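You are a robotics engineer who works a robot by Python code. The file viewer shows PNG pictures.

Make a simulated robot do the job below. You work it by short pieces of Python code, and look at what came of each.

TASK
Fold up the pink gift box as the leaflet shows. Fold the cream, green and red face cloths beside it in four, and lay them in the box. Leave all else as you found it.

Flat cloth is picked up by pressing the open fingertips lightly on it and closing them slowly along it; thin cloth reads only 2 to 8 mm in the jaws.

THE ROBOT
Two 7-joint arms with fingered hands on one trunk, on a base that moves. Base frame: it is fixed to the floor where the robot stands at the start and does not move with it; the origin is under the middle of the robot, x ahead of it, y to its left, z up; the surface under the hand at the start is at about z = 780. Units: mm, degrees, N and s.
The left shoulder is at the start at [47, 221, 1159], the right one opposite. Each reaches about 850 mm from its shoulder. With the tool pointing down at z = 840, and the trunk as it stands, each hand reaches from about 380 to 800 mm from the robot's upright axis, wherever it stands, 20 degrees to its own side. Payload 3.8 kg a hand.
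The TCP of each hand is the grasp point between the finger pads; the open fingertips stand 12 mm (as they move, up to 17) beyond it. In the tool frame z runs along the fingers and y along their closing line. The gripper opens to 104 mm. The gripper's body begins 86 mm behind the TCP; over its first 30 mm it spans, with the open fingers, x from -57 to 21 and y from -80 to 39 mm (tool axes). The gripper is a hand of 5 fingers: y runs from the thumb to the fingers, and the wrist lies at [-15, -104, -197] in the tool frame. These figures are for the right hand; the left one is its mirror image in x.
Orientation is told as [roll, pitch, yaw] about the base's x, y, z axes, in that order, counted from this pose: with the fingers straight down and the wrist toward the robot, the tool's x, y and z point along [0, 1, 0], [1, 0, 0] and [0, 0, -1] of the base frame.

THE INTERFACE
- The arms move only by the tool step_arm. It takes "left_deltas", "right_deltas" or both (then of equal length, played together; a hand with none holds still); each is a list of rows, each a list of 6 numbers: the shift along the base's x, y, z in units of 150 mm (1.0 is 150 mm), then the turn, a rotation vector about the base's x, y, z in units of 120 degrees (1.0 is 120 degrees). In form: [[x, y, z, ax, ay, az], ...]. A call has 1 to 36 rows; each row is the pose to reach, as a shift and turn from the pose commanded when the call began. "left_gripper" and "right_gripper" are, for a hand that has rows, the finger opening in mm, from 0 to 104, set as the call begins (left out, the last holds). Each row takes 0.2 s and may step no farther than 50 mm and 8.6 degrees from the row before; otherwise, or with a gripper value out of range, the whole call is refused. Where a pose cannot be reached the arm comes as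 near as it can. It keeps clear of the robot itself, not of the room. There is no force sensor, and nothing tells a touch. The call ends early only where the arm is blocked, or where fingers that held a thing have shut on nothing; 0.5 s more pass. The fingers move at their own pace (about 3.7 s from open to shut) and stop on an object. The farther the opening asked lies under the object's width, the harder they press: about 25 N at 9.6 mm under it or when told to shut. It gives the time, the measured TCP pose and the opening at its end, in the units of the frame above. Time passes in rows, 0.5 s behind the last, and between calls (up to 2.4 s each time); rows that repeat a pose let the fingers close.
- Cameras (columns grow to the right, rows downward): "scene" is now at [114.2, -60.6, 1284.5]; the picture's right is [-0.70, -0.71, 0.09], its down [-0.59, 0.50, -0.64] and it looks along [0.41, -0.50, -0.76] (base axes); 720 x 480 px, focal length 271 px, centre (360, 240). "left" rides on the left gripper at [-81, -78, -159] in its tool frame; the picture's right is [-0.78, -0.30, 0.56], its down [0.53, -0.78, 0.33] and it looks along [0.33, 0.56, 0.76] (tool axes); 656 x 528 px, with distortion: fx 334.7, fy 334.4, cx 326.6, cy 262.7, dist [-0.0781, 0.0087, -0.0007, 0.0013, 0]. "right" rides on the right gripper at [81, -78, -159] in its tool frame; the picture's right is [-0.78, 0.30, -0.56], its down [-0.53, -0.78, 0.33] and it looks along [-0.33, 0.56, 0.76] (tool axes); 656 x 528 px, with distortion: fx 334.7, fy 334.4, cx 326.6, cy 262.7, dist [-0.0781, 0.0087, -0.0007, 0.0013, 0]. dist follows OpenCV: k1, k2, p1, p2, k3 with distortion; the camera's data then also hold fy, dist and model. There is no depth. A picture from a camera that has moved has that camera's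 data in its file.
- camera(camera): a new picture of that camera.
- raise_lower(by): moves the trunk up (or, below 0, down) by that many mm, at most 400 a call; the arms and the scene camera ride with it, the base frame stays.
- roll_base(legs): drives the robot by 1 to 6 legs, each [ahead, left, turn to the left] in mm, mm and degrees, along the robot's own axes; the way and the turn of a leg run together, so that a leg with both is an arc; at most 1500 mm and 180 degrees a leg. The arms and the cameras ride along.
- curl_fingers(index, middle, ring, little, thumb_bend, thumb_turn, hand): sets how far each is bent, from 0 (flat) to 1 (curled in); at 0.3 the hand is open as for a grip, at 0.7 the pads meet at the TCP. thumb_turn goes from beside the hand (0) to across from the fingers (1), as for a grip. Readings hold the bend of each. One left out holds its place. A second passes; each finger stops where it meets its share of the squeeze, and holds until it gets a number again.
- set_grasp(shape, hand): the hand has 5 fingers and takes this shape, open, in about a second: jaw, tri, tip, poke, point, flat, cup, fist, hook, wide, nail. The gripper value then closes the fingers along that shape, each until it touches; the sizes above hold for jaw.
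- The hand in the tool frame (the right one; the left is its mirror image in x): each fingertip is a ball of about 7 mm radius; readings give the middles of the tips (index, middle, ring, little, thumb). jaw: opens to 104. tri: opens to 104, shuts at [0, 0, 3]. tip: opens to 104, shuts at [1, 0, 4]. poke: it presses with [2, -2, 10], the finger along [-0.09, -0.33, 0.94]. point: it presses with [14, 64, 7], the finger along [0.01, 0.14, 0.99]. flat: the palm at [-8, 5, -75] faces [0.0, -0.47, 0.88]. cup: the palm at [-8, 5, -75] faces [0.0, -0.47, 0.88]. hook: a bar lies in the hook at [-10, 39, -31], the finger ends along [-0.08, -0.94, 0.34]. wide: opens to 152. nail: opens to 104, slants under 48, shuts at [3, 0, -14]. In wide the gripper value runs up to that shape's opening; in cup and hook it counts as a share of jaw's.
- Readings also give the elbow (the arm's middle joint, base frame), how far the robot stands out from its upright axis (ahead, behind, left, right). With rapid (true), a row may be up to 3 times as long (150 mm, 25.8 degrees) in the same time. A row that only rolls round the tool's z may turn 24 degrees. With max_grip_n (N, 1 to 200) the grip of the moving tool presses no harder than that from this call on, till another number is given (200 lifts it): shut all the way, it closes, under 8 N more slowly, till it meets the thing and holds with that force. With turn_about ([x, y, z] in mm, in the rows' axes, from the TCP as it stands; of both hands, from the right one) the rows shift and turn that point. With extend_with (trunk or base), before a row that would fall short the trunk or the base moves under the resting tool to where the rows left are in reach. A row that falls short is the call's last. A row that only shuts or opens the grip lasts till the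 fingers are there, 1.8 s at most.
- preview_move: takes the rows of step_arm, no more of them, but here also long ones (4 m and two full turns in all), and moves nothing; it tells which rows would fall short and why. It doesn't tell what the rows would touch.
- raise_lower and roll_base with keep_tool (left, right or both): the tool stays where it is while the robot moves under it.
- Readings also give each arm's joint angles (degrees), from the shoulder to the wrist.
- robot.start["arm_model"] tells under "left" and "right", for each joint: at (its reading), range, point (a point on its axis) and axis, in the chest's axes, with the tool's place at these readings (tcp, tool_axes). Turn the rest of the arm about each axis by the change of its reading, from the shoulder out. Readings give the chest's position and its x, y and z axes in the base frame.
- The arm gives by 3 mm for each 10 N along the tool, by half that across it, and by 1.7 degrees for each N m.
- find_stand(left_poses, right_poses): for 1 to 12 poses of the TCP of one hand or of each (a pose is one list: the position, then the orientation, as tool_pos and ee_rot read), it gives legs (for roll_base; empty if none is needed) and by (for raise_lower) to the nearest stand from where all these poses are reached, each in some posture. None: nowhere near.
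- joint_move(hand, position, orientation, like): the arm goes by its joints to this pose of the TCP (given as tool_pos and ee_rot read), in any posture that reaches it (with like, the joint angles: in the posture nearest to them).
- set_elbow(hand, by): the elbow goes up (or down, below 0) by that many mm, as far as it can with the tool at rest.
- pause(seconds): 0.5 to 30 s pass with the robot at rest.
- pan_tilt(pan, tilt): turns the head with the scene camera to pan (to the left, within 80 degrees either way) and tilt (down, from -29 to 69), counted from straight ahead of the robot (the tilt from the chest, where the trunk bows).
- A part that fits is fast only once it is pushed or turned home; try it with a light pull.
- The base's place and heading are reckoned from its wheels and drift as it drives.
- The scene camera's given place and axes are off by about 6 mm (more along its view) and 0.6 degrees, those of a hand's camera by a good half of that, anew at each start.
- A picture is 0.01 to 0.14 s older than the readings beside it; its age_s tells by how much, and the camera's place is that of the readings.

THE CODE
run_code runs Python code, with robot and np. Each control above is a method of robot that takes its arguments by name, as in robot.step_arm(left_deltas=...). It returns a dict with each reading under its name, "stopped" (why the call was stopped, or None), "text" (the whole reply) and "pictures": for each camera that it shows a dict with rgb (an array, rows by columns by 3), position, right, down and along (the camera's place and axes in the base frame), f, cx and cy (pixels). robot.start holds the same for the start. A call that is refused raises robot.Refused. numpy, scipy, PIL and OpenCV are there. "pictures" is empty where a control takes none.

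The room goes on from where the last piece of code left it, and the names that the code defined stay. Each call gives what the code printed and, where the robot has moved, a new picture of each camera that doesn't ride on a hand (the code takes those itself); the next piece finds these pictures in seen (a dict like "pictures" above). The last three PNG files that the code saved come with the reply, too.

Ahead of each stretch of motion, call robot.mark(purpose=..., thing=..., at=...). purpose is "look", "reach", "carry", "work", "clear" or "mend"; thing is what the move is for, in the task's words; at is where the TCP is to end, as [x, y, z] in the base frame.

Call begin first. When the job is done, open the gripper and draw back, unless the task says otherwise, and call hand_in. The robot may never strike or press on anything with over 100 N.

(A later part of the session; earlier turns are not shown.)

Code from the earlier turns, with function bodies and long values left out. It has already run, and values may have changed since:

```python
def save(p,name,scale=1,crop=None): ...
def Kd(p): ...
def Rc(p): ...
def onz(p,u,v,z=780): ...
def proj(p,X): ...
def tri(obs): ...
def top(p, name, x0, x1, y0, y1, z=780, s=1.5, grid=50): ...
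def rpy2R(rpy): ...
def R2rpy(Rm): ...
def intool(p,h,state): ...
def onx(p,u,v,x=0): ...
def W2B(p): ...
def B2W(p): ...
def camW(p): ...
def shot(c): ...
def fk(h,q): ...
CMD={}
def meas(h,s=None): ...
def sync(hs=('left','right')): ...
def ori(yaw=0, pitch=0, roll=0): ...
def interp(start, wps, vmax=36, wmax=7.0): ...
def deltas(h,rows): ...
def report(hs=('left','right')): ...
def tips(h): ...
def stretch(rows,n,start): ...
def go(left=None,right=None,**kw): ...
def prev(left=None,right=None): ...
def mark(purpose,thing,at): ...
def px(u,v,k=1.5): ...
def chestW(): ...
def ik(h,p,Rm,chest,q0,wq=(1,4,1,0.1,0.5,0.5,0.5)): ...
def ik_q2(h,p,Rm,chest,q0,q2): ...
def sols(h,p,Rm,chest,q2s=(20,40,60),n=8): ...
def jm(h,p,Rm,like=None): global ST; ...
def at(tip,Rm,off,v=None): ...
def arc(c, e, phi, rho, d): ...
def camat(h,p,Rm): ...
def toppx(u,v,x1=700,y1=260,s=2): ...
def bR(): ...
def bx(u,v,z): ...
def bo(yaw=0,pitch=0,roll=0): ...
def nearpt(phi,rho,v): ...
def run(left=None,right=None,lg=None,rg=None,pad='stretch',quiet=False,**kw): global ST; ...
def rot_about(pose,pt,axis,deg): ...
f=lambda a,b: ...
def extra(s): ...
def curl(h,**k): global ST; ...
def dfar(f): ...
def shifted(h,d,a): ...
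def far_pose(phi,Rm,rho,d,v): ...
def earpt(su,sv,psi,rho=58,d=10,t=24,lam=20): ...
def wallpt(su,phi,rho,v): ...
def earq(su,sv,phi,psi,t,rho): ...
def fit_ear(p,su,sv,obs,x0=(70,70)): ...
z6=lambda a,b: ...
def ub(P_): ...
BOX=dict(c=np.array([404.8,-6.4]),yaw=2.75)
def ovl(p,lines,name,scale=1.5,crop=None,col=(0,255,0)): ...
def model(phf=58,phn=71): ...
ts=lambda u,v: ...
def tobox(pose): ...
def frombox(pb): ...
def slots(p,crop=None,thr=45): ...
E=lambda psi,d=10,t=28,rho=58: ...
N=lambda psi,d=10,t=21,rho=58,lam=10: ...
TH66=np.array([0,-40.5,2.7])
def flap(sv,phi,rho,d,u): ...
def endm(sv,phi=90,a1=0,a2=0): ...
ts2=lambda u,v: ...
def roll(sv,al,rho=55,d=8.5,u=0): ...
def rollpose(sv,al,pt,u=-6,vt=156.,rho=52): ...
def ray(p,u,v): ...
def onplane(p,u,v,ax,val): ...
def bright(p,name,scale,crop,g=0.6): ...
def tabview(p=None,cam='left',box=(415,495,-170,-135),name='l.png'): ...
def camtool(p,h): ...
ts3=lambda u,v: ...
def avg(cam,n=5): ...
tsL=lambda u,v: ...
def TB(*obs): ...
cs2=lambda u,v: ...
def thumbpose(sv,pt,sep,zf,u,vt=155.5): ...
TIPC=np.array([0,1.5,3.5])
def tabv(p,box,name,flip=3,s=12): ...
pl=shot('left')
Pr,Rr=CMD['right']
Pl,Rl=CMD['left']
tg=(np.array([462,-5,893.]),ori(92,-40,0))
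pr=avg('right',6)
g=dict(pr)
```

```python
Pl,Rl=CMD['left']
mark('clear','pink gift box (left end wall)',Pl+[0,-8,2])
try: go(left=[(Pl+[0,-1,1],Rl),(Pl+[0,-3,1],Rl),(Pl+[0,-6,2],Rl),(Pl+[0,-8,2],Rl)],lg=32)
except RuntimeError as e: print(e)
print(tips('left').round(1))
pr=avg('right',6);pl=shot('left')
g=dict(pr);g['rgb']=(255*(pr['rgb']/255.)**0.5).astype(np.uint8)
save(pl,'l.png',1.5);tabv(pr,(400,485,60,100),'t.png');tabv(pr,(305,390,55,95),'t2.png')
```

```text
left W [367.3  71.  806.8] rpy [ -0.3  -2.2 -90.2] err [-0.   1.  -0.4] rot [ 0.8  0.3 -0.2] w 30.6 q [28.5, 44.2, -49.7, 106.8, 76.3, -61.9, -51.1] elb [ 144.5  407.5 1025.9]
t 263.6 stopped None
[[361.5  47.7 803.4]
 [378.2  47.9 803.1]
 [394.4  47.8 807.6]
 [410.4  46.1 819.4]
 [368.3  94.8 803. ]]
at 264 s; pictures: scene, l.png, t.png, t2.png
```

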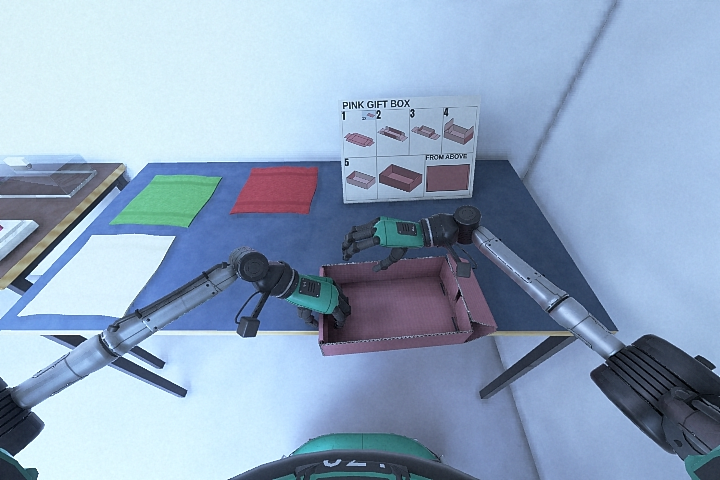

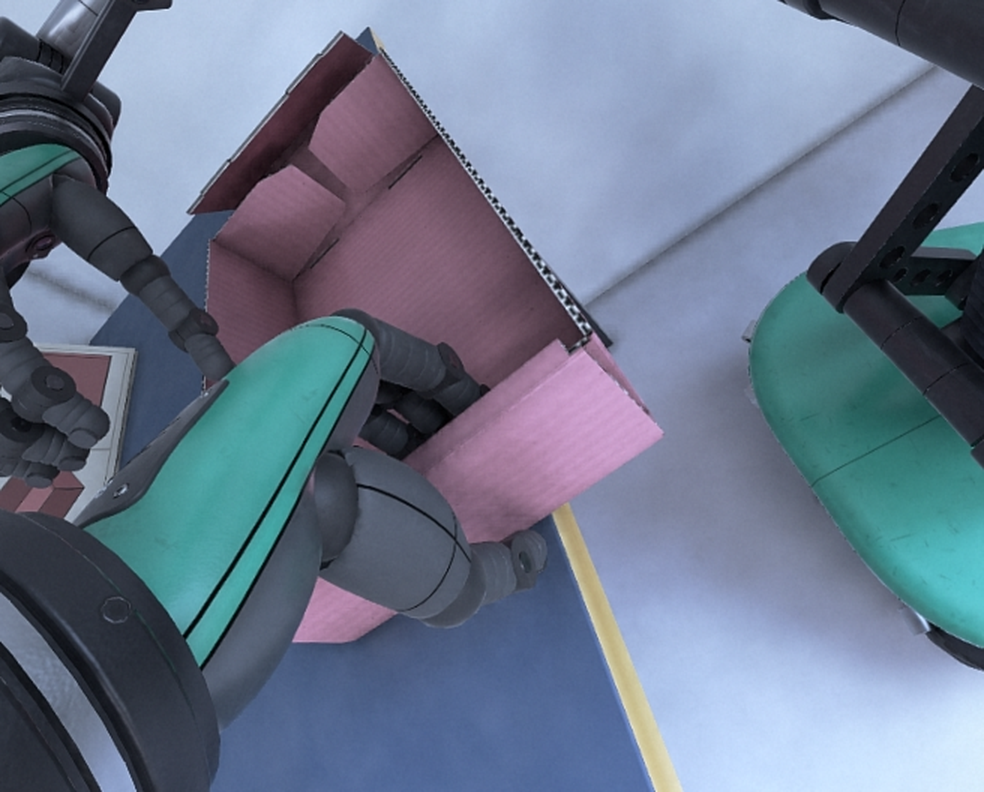

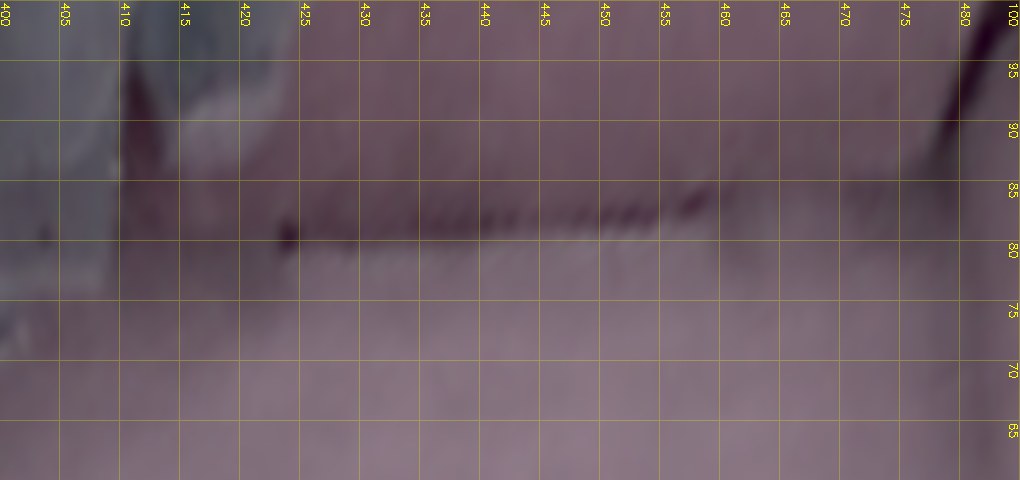

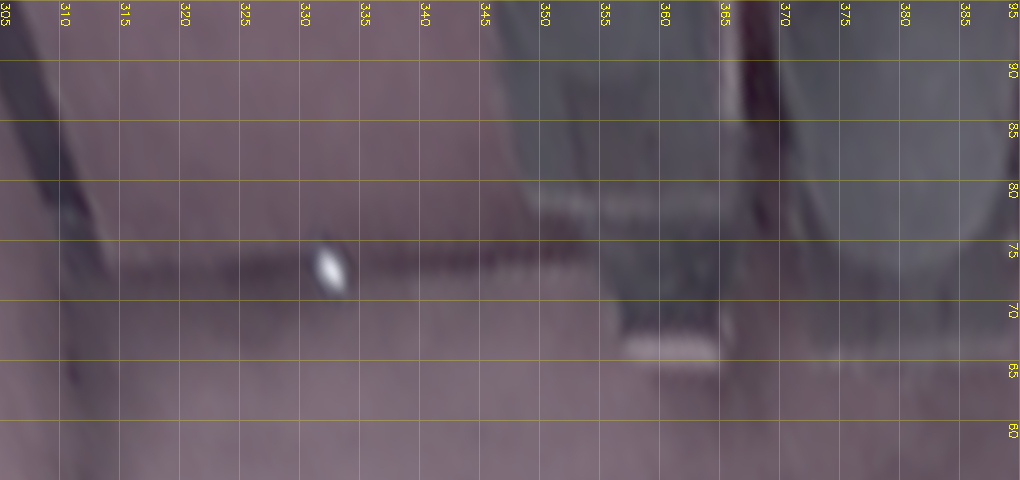

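```python
ps=avg('scene',3);pl=avg('left',3)
A_=[onz(pl,*px(*q),783) for q in [(390,187),(420,155),(310,268),(337,237)]];print(np.round(A_,1))
for o in slots(pl,thr=38): print('l',o[0].round(1),np.round(o[1:],1))
BOX['c']=np.array([406.5,-64.5]);BOX['yaw']=4.7
M=model(87,87)[:1]+model(87,87)[-2:]+endm(-1,50,45,48)+endm(1,90,90,90)
ovl(pl,M,'l.png',3,(100,0,460,330));ovl(ps,M,'s.png',4,(300,230,520,370))
```

```text
[[ 386.3 -208.7  783. ]
 [ 353.7 -213.7  783. ]
 [ 480.2 -202.1  783. ]
 [ 446.3 -208.7  783. ]]
l [853.   65.1] [ 28.5   2.2 -28.5]
at 264 s; pictures: l.png, s.png
```

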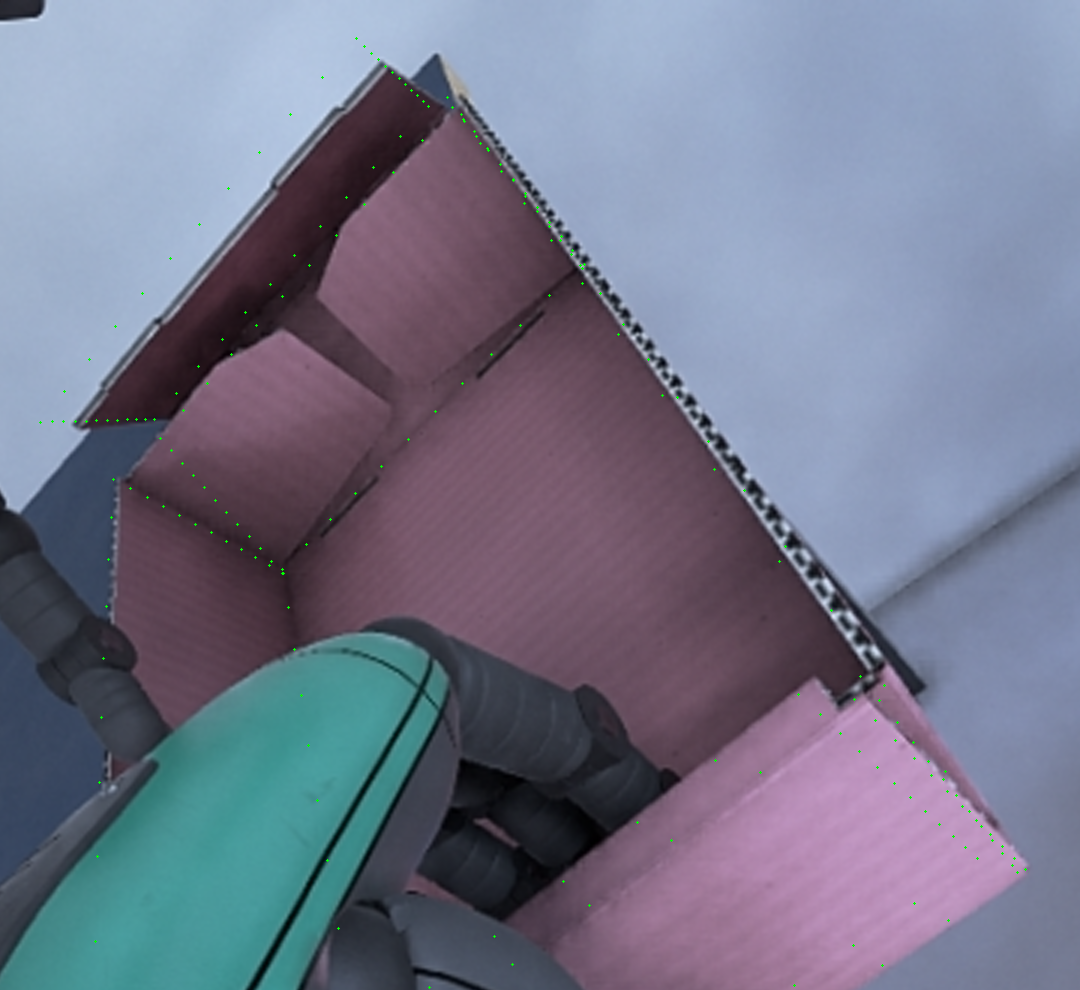

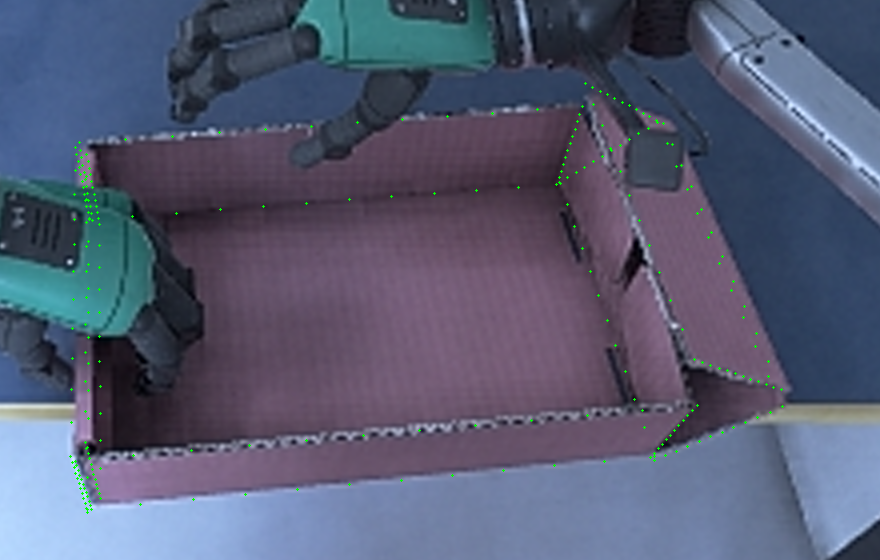

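```python
w=[at(bx(20,-100,903),bo(90,-45,0),TH66),at(bx(-18,-205,893),bo(90,-50,0),TH66),at(bx(-25,-232,850),bo(90,-52,0),TH66),at(bx(-25,-215,822),bo(90,-52,0),TH66)]
w2=[at(bx(-25,-185,819),bo(90,-51,0),TH66,16),at(bx(-25,-166,821),bo(90,-46,0),TH66,10),at(bx(-25,-154,823),bo(90,-38,0),TH66,7),at(bx(-25,-152,823),bo(90,-30,0),TH66,7)]
prev(right=w+w2)
mark('mend','pink gift box (fold the right end again)',w2[-1][0])
go(right=w+w2);report(['left']);print(np.array([ub(t)+[0,0,783] for t in tips('right')]).round(1))
pl=shot('left');pr=shot('right');ps=shot('scene')
BOX['c']=np.array([406.2,-61.])
M=model(87,87)[:1]+model(87,87)[-2:]+endm(-1,90,50,45)
ovl(pl,M,'l.png',3,(100,0,460,330));ovl(pr,M,'r.png');ovl(ps,M,'s.png',4,(300,230,520,370))
```

```text
every row is in reach
right fingertips at the last pose, as now bent (base frame): [[318.0, -259.0, 862.0], [335.0, -263.0, 862.0], [351.0, -268.0, 866.0], [364.0, -277.0, 876.0], [308.0, -330.0, 822.0]]
right W [ 392.1 -185.5  845.2] rpy [  0.3 -30.   94.4] err [ 0.8 -1.1 -0.4] rot [-0.   0.3 -0.1] w 64.6 q [21.6, 50.8, -32.5, 85.6, 121.9, -75.4, -95.4] elb [ 109.2 -438.7 1042.8]
t 268.2 stopped None
left W [367.3  71.8 806.2] rpy [ -0.3  -2.2 -90.2] err [ 0.   1.9 -1. ] rot [ 0.8  0.3 -0.2] w 33.3 q [28.4, 44.3, -49.7, 106.7, 76.3, -61.9, -51.1] elb [ 144.5  407.5 1025.9]
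t 268.2 stopped None
[[ -29.4  -82.2  861.8]
 [ -13.   -82.2  861.8]
 [   3.6  -84.5  865.7]
 [  18.3  -89.9  875.5]
 [ -24.  -153.4  822.1]]
at 268 s; pictures: scene, l.png, r.png, s.png
```

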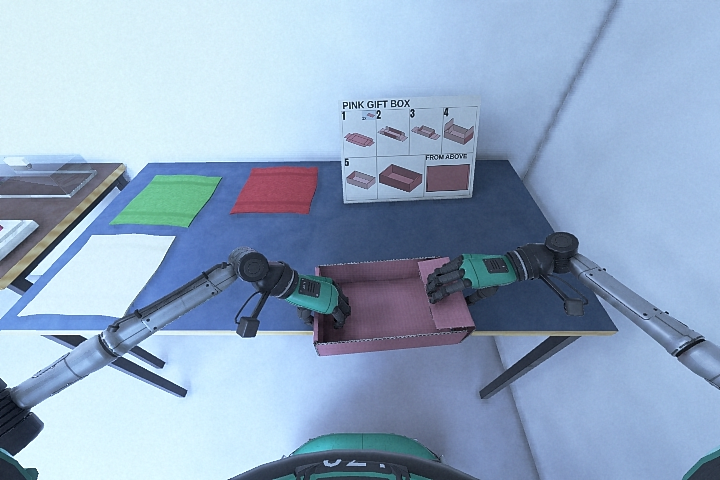

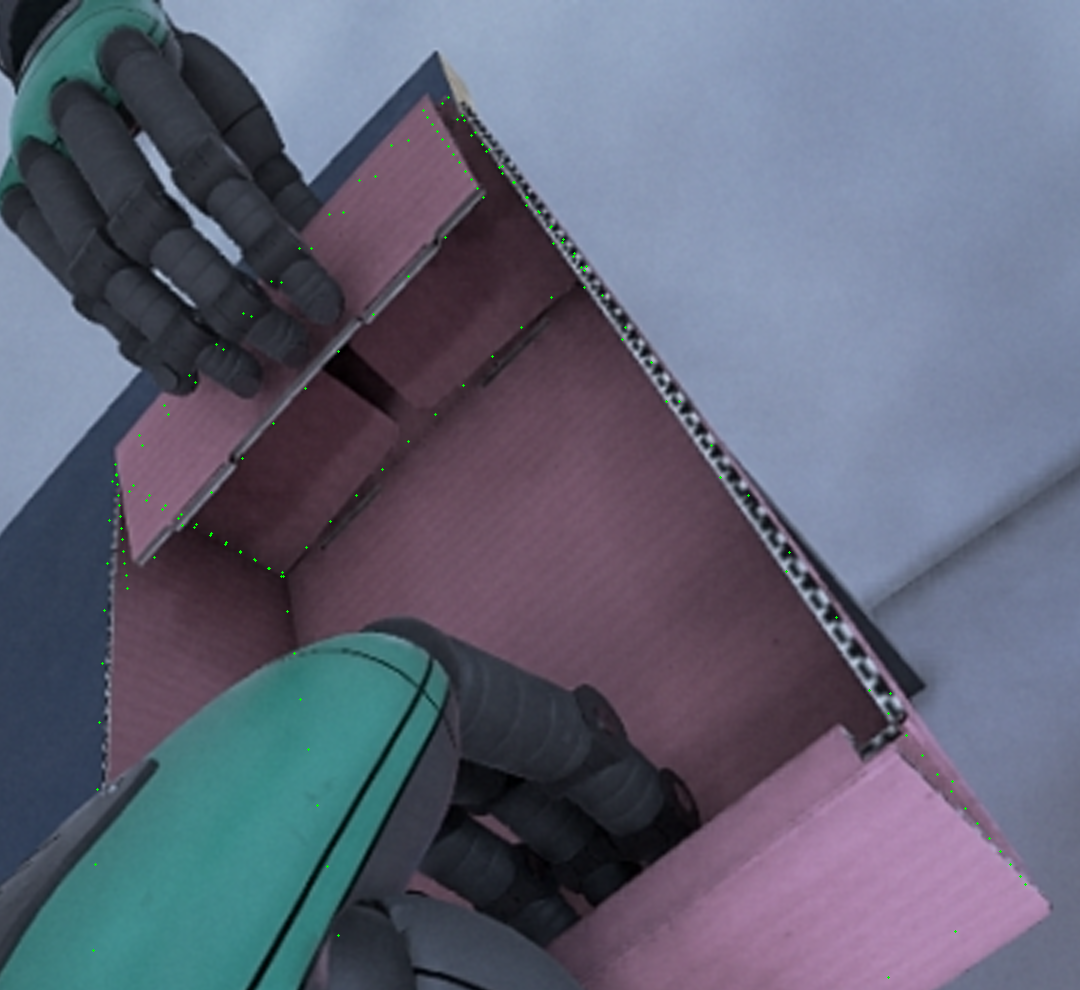

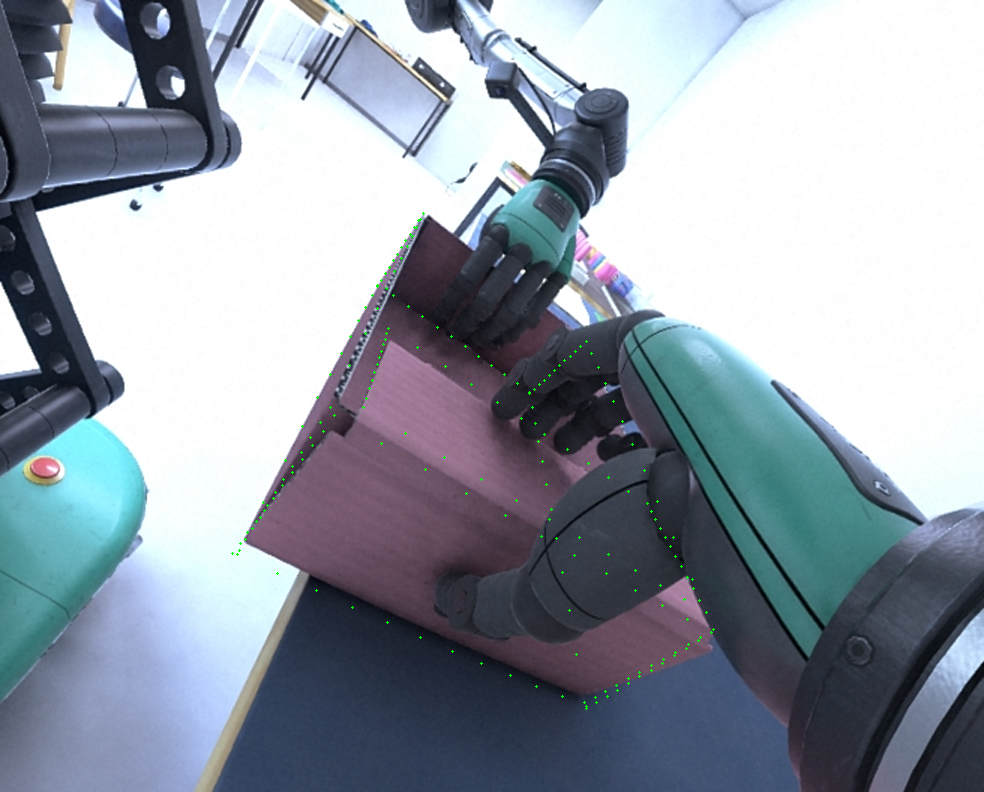

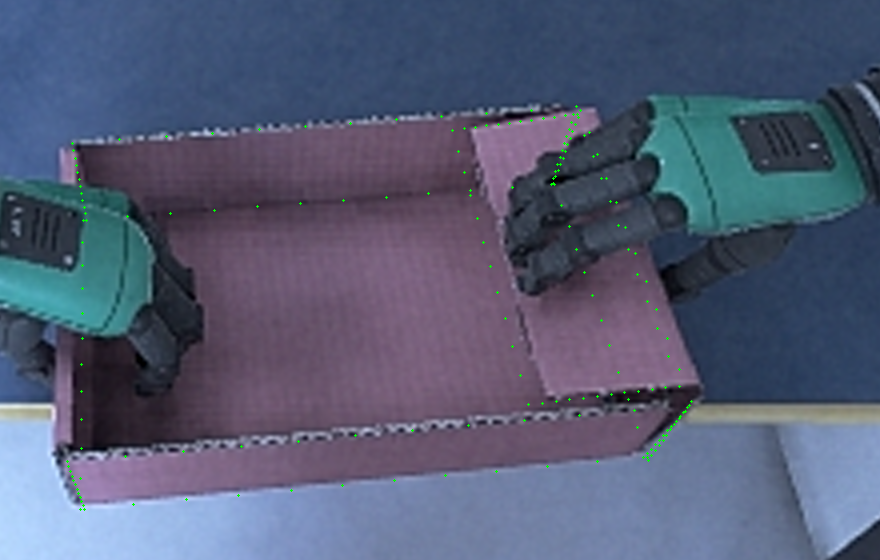

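```python
print(ub(onz(pr,*px(246,541),781)),ub(onz(pr,*px(583,694),781)))
print('outer top',ub(onz(pr,*px(333,431),856)),'wall corner',ub(onz(pr,*px(336,396),853.5)))
print('left end corner',ub(onz(pl,100+1050/3,908/3,781)))
print(tips('left')[4],ub(tips('left')[4]))
```

```text
[ -85.4 -139.9   -2. ] [  88.5 -140.6   -2. ]
outer top [ -86.6 -154.7   73. ] wall corner [ -89.5 -135.3   70.5]
left end corner [-87.6 154.1  -2. ]
[367.4  96.8 802.1] [-25.7 160.4  19.1]
at 268 s; pictures: none, as the robot has not moved
```

```python
BOX['c']=np.array([405.6,-54.])
w=[thumbpose(-1,-29,80,861,-25,153),thumbpose(-1,-26,76,851,-25,153),thumbpose(-1,-22,72,843,-25,153),thumbpose(-1,-20,68,836,-25,153.5),thumbpose(-1,-18,63,829,-25,154),thumbpose(-1,-15,58,823,-25,154)]
mark('work','pink gift box (right inner wall)',w[-1][0])
try: go(right=w,rg=43,max_grip_n=12)
except RuntimeError as e: print(e)
report(['left']);print(np.array([ub(t)+[0,0,783] for t in tips('right')]).round(1))
pl=shot('left');pr=shot('right');ps=shot('scene')
M=model(87,87)[:1]+model(87,87)[-2:]+endm(-1,90,80,63)
ovl(pl,M,'l.png',3,(100,0,460,330));ovl(pr,M,'r.png')
```

```text
right W [ 391.8 -184.4  818.6] rpy [  0.3 -14.9  94.3] err [ 0.7 -1.9  0. ] rot [-0.1  0.3 -0.3] w 45.0 q [24.7, 52.6, -38.3, 92.3, 107.0, -69.2, -85.0] elb [ 115.8 -442.7 1051.8]
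t 270.0 stopped None
left W [367.2  71.9 806.2] rpy [ -0.3  -2.2 -90.2] err [-0.1  1.9 -1. ] rot [ 0.8  0.3 -0.2] w 31.9 q [28.4, 44.3, -49.7, 106.7, 76.4, -61.9, -51.1] elb [ 144.5  407.5 1025.9]
t 270.0 stopped None
[[ -30.1 -100.8  823. ]
 [ -12.7  -99.8  823.4]
 [   3.6 -102.   824. ]
 [  17.1 -104.   838.9]
 [ -23.9 -156.   808.4]]
at 270 s; pictures: scene, l.png, r.png
```

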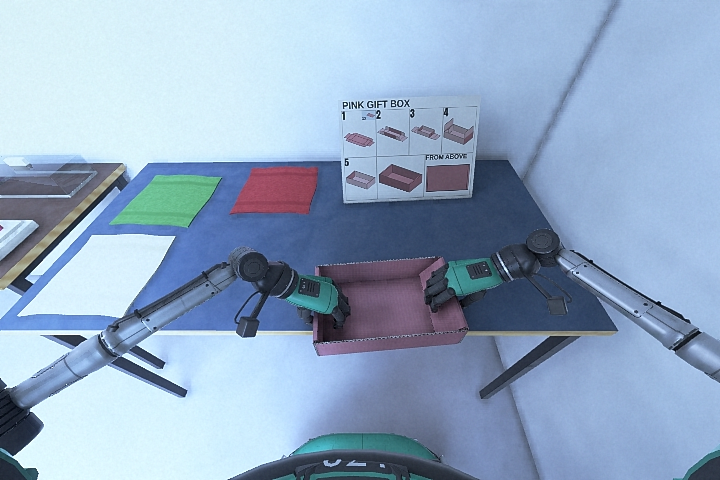

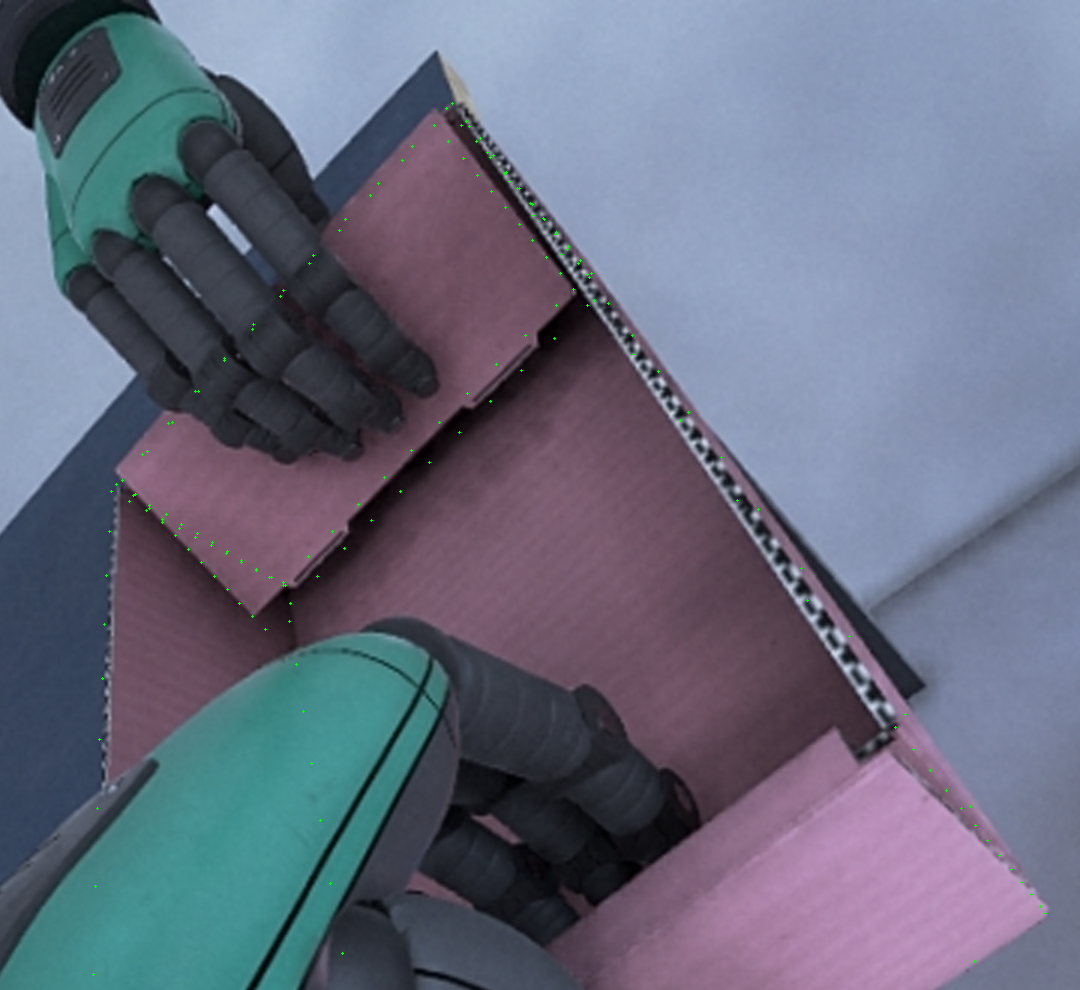

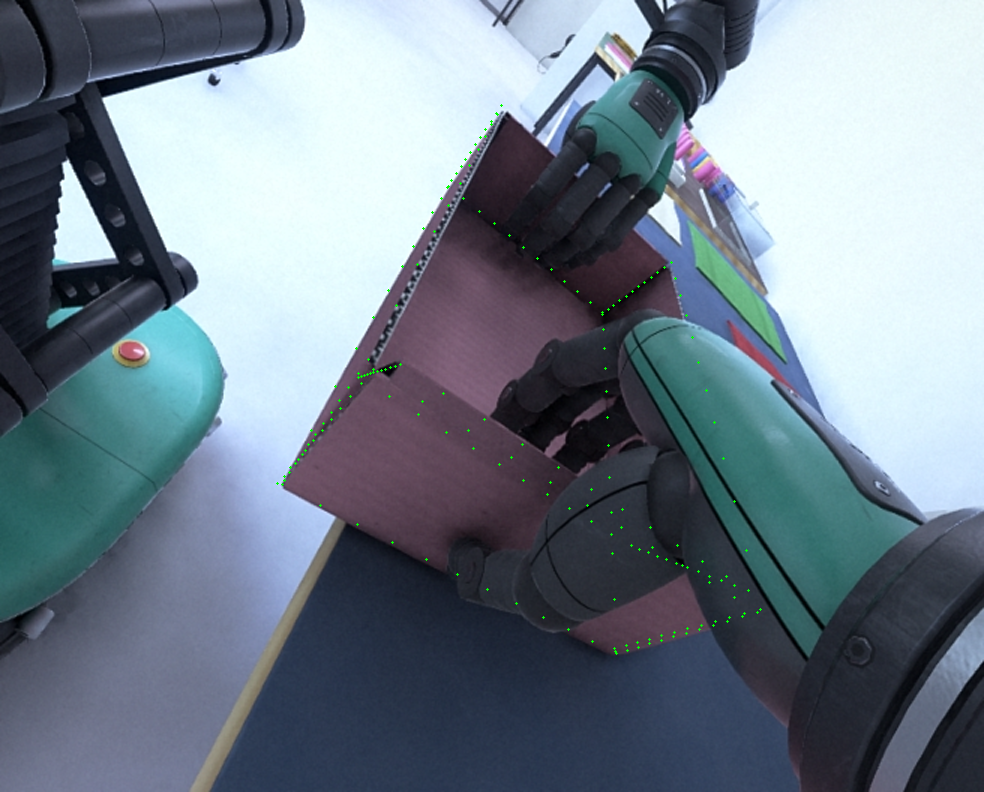

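```python
w=[]
for al,pt,rho in ((149,-12,54),(156,-10,55),(162,-8,55),(168,-6,55),(173,-4,55),(177,-3,55),(180,-3,55),(180,-3,55),(180,-3,55)):
    x,sep=rollpose(-1,al,pt,u=-25,vt=153.5,rho=rho);w.append((x[0]+[0,1.5,0],x[1]))
mark('work','pink gift box (right inner wall, tabs into slots)',w[-1][0])
try: go(right=w,rg=0,max_grip_n=28)
except RuntimeError as e: print(e)
report(['left']);print(np.array([ub(t)+[0,0,783] for t in tips('right')]).round(1))
pl=avg('left',4);pr=shot('right');ps=shot('scene')
bright(pl,'l.png',4,(100,0,360,230));save(pr,'r.png',4,(150,130,360,320));tabv(pl,(335,495,-215,-175),'t.png',1,7)
```

```text
right W [ 392.9 -198.   808.4] rpy [ 0.2 -3.3 94.3] err [ 0.5 -0.5  3.2] rot [ 0.3  0.2 -0.4] w 13.7 q [29.3, 54.6, -44.3, 96.2, 96.3, -67.6, -76.1] elb [ 125.2 -448.1 1064.1]
t 272.4 stopped None
left W [367.2  74.6 806.5] rpy [ -0.2  -2.  -90.1] err [-0.1  4.7 -0.7] rot [ 1.   0.2 -0.1] w 31.9 q [28.4, 44.5, -49.6, 106.7, 76.3, -62.0, -51.1] elb [ 143.   408.4 1027.1]
t 272.4 stopped None
[[ -28.8 -132.5  806.3]
 [ -13.9 -131.9  806.9]
 [   2.7 -131.2  809.2]
 [  18.4 -131.7  821.7]
 [ -24.3 -150.9  807.6]]
at 272 s; pictures: scene, l.png, r.png, t.png
```

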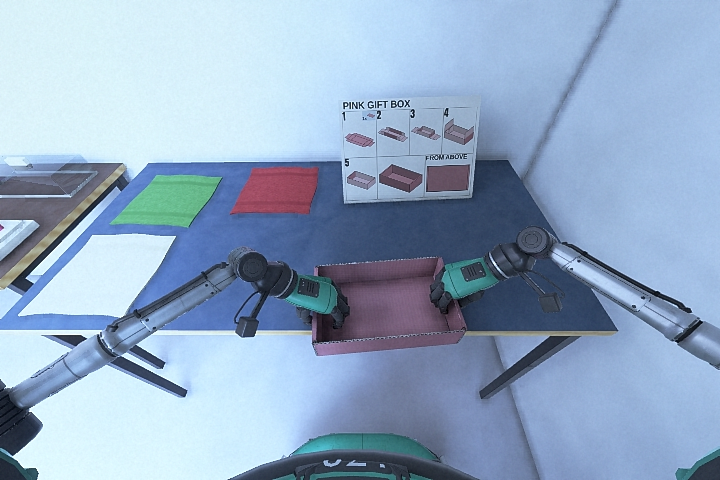

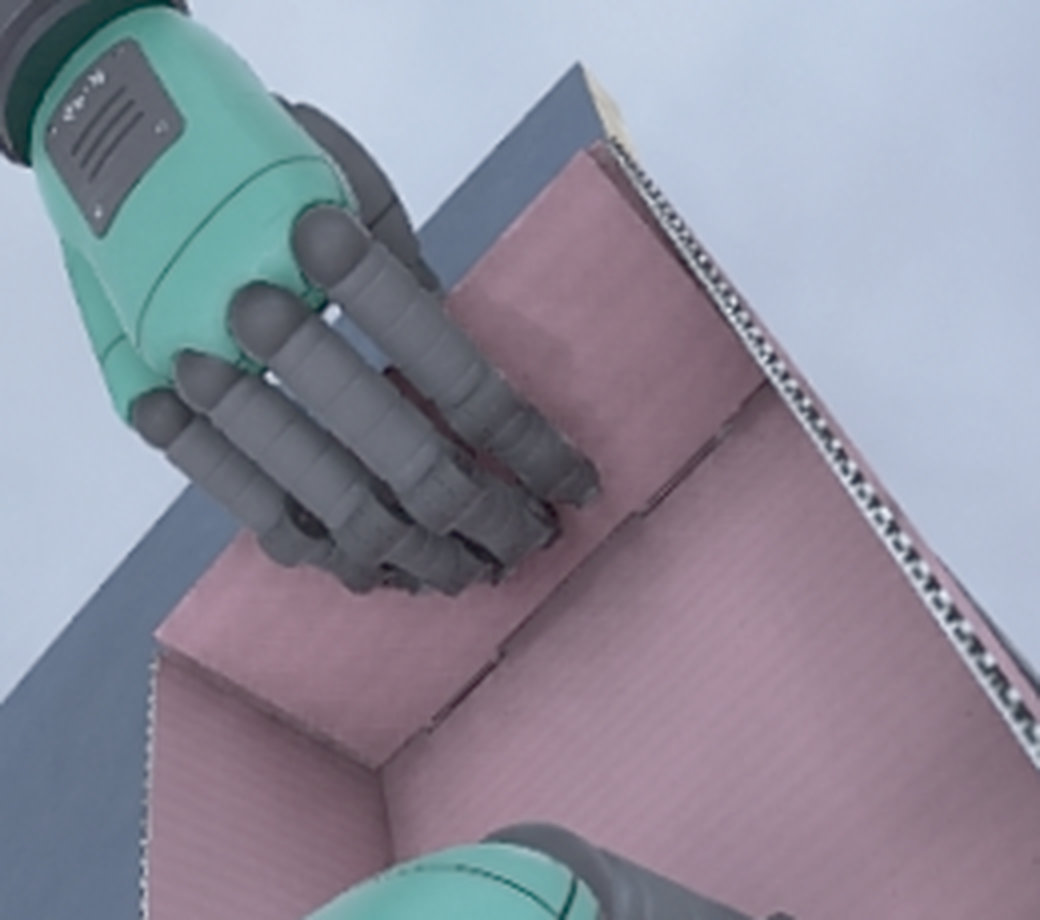

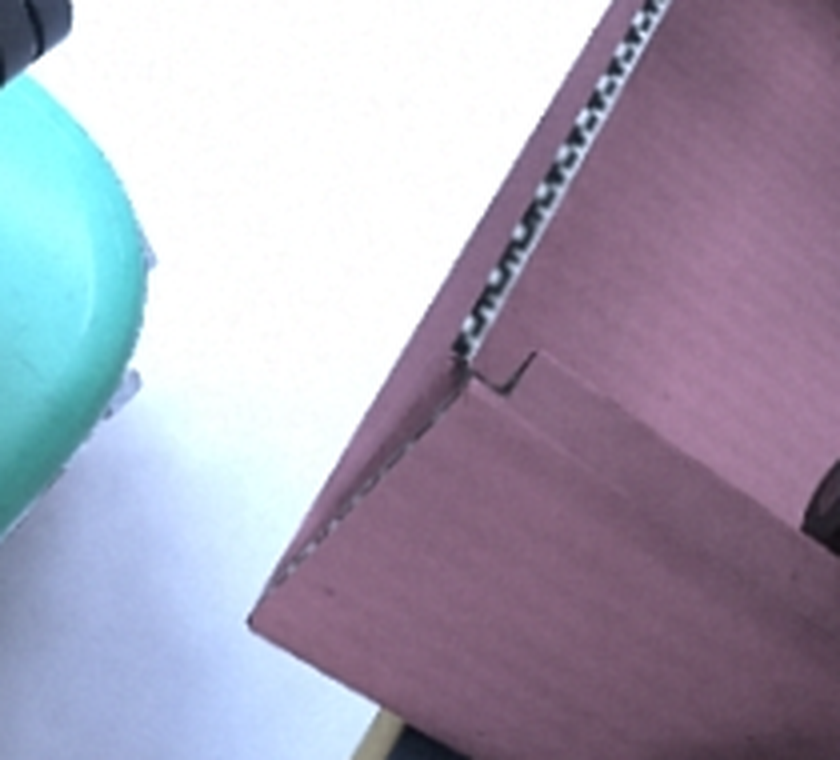

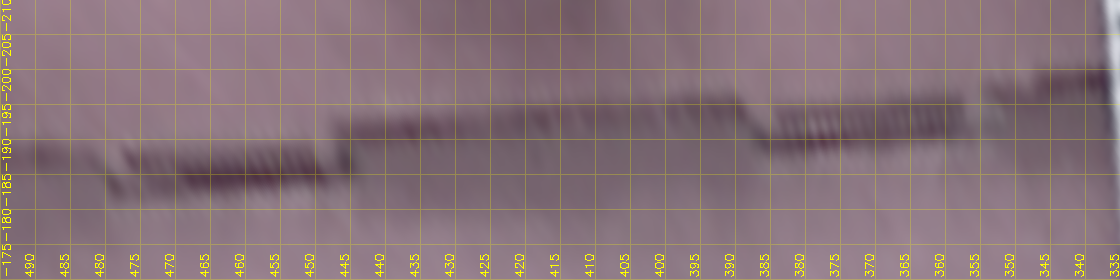

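```python
Pl,Rl=CMD['left']
RkL=bo(-88,-16,0)
tgt=at(bx(66,-139,882),RkL,TIPC)
mark('reach','pink gift box (top of right end wall)',tgt[0])
go(left=[(Pl+[0,11,2],Rl),(Pl+[0,11,36],Rl),(Pl+[4,6,72],Rl)],quiet=True)
go(left=[(bx(55,-20,895),bo(-88,-12,0)),tgt],lg=0,max_grip_n=25);report(['right'])
pl=avg('left',4);print(tips('left').round(1),tips('right').round(1),pl['position'])
bright(pl,'l.png',1.5,None);tabv(pl,(420,505,-215,-175),'t.png',1,12)
```

```text
left W [ 482.3 -183.6  884.4] rpy [ -0.4 -14.7 -83.5] err [-0.2  1.2 -0.6] rot [ 1.2  0.5 -0.3] w 31.9 q [50.1, 2.3, -55.0, 69.2, 70.3, -55.2, -42.4] elb [ 255.   206.8 1032.8]
t 276.0 stopped None
right W [ 394.1 -196.8  808. ] rpy [ 0.  -3.  94.1] err [1.7 0.7 2.8] rot [-0.   0.  -0.6] w 8.8 q [29.4, 54.5, -44.5, 96.5, 95.6, -67.3, -75.4] elb [ 125.2 -448.1 1064.1]
t 276.0 stopped None
[[ 476.4 -188.   881.5]
 [ 493.8 -187.   881.4]
 [ 509.6 -184.2  885.4]
 [ 525.  -181.5  896.8]
 [ 476.7 -140.3  869.6]] [[ 384.2 -187.4  805.5]
 [ 404.7 -188.2  807.3]
 [ 420.2 -185.5  810.5]
 [ 435.6 -186.6  819.6]
 [ 389.8 -206.1  806. ]] [ 389.4  -76.6 1017.6]
at 277 s; pictures: scene, l.png, t.png
```

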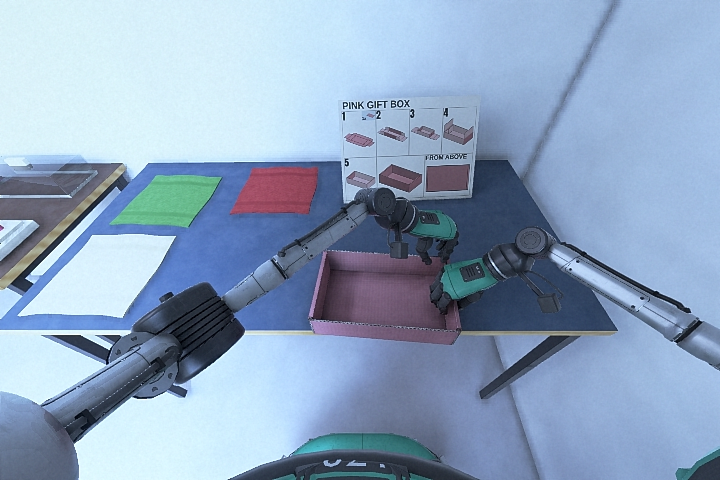

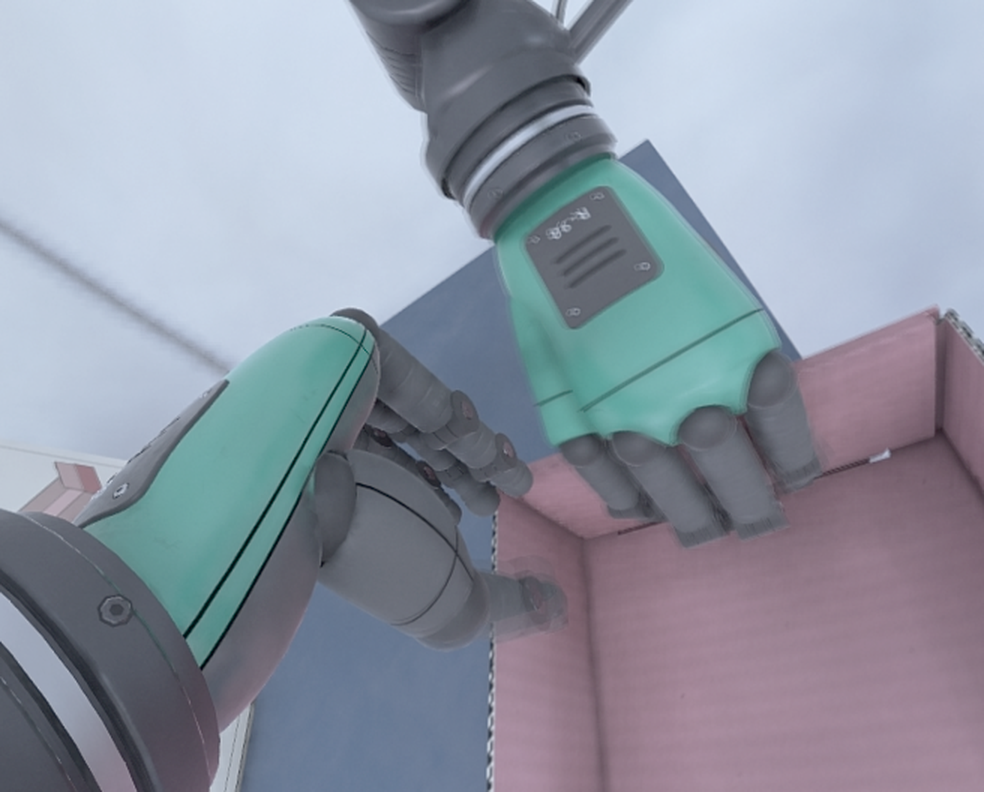

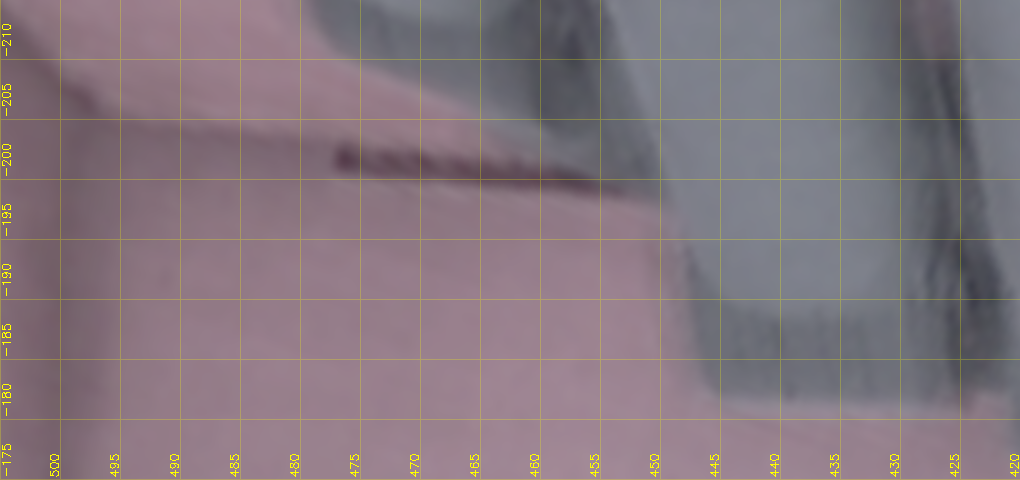

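```python
pl=avg('left',3);ps=shot('scene')
bright(pl,'l.png',1.5,None);tabv(pl,(420,505,-220,-180),'t.png',1,12);tabv(pl,(325,410,-212,-172),'t2.png',1,12)
im=top(pl,'t3.png',320,520,-240,-170,857,s=5,grid=10)
```

```text
at 277 s; pictures: t.png, t2.png, t3.png
```

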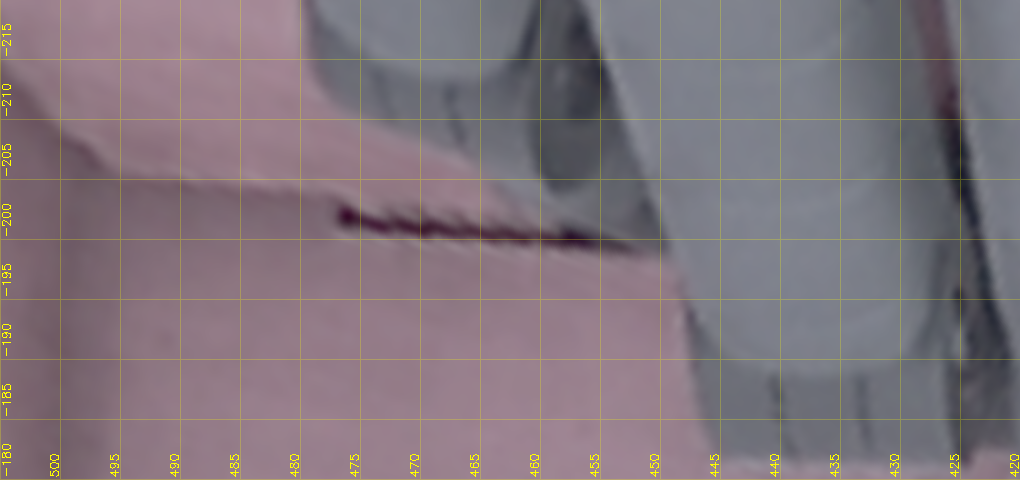

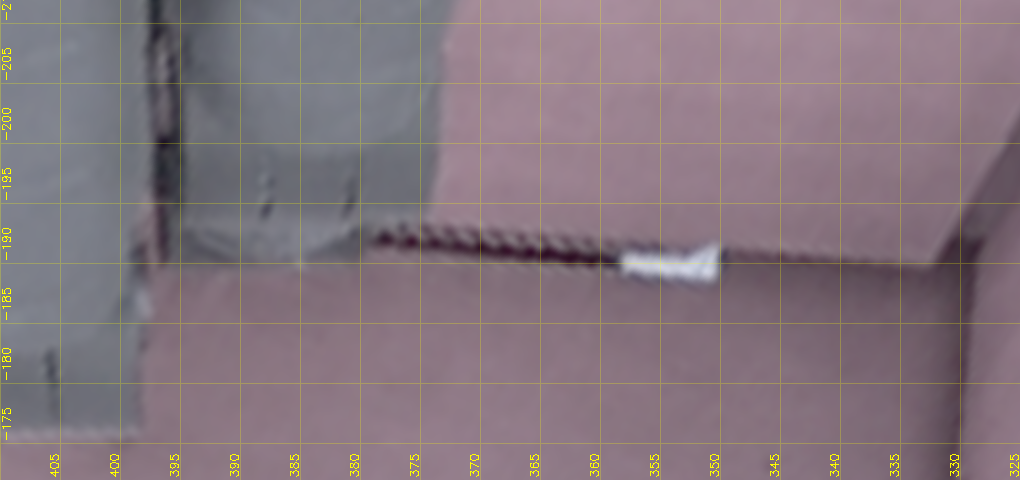

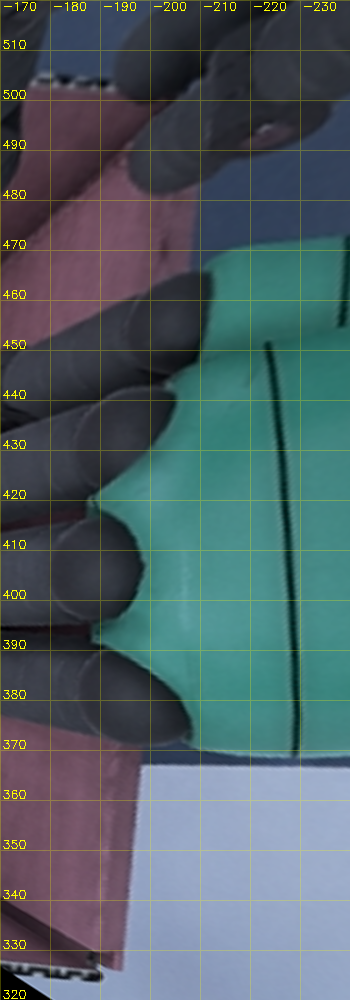

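```python
Pr,Rr=CMD['right']
RkL=ori(-93,-15,0)
FTC=np.array([2.5,5.5,3.8])  # between index and middle tips
w=[at((483,-203,874),RkL,FTC,12),at((483,-203.5,866),RkL,FTC,5),at((483,-204,856),RkL,FTC,3.4)]
mark('work','pink gift box (press top of right end wall)',w[-1][0])
try: go(left=w,right=[(Pr+[0,0,-3],Rr)])
except RuntimeError as e: print(e)
print(tips('left').round(1),tips('right').round(1))
pl=avg('left',4)
bright(pl,'l.png',1.5,None);tabv(pl,(420,505,-220,-180),'t.png',1,12);tabv(pl,(325,410,-212,-172),'t2.png',1,12)
```

```text
left W [ 479.  -197.   868.9] rpy [ -0.5 -14.8 -93.2] err [-1.9  0.6 10.7] rot [ 0.2  0.5 -0.3] w 0.0 q [58.5, -1.4, -64.3, 54.6, 89.5, -54.6, -59.0] elb [ 275.6  184.9 1064. ]
right W [ 391.8 -197.   807. ] rpy [-0.1 -2.8 94.3] err [-0.7  0.5  4.8] rot [-0.2 -0.1 -0.4] w 9.4 q [29.4, 54.4, -44.6, 96.3, 95.6, -67.4, -75.7] elb [ 125.  -448.1 1063. ]
t 278.3 stopped None
[[ 473.1 -199.6  865.6]
 [ 489.9 -200.8  865.9]
 [ 505.7 -202.3  869.9]
 [ 521.4 -202.2  881.3]
 [ 479.7 -190.9  865.4]] [[ 387.3 -187.6  804.8]
 [ 401.3 -187.8  805.2]
 [ 417.8 -185.5  809.5]
 [ 433.2 -186.6  818.6]
 [ 389.5 -205.8  805.2]]
at 278 s; pictures: scene, l.png, t.png, t2.png
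```

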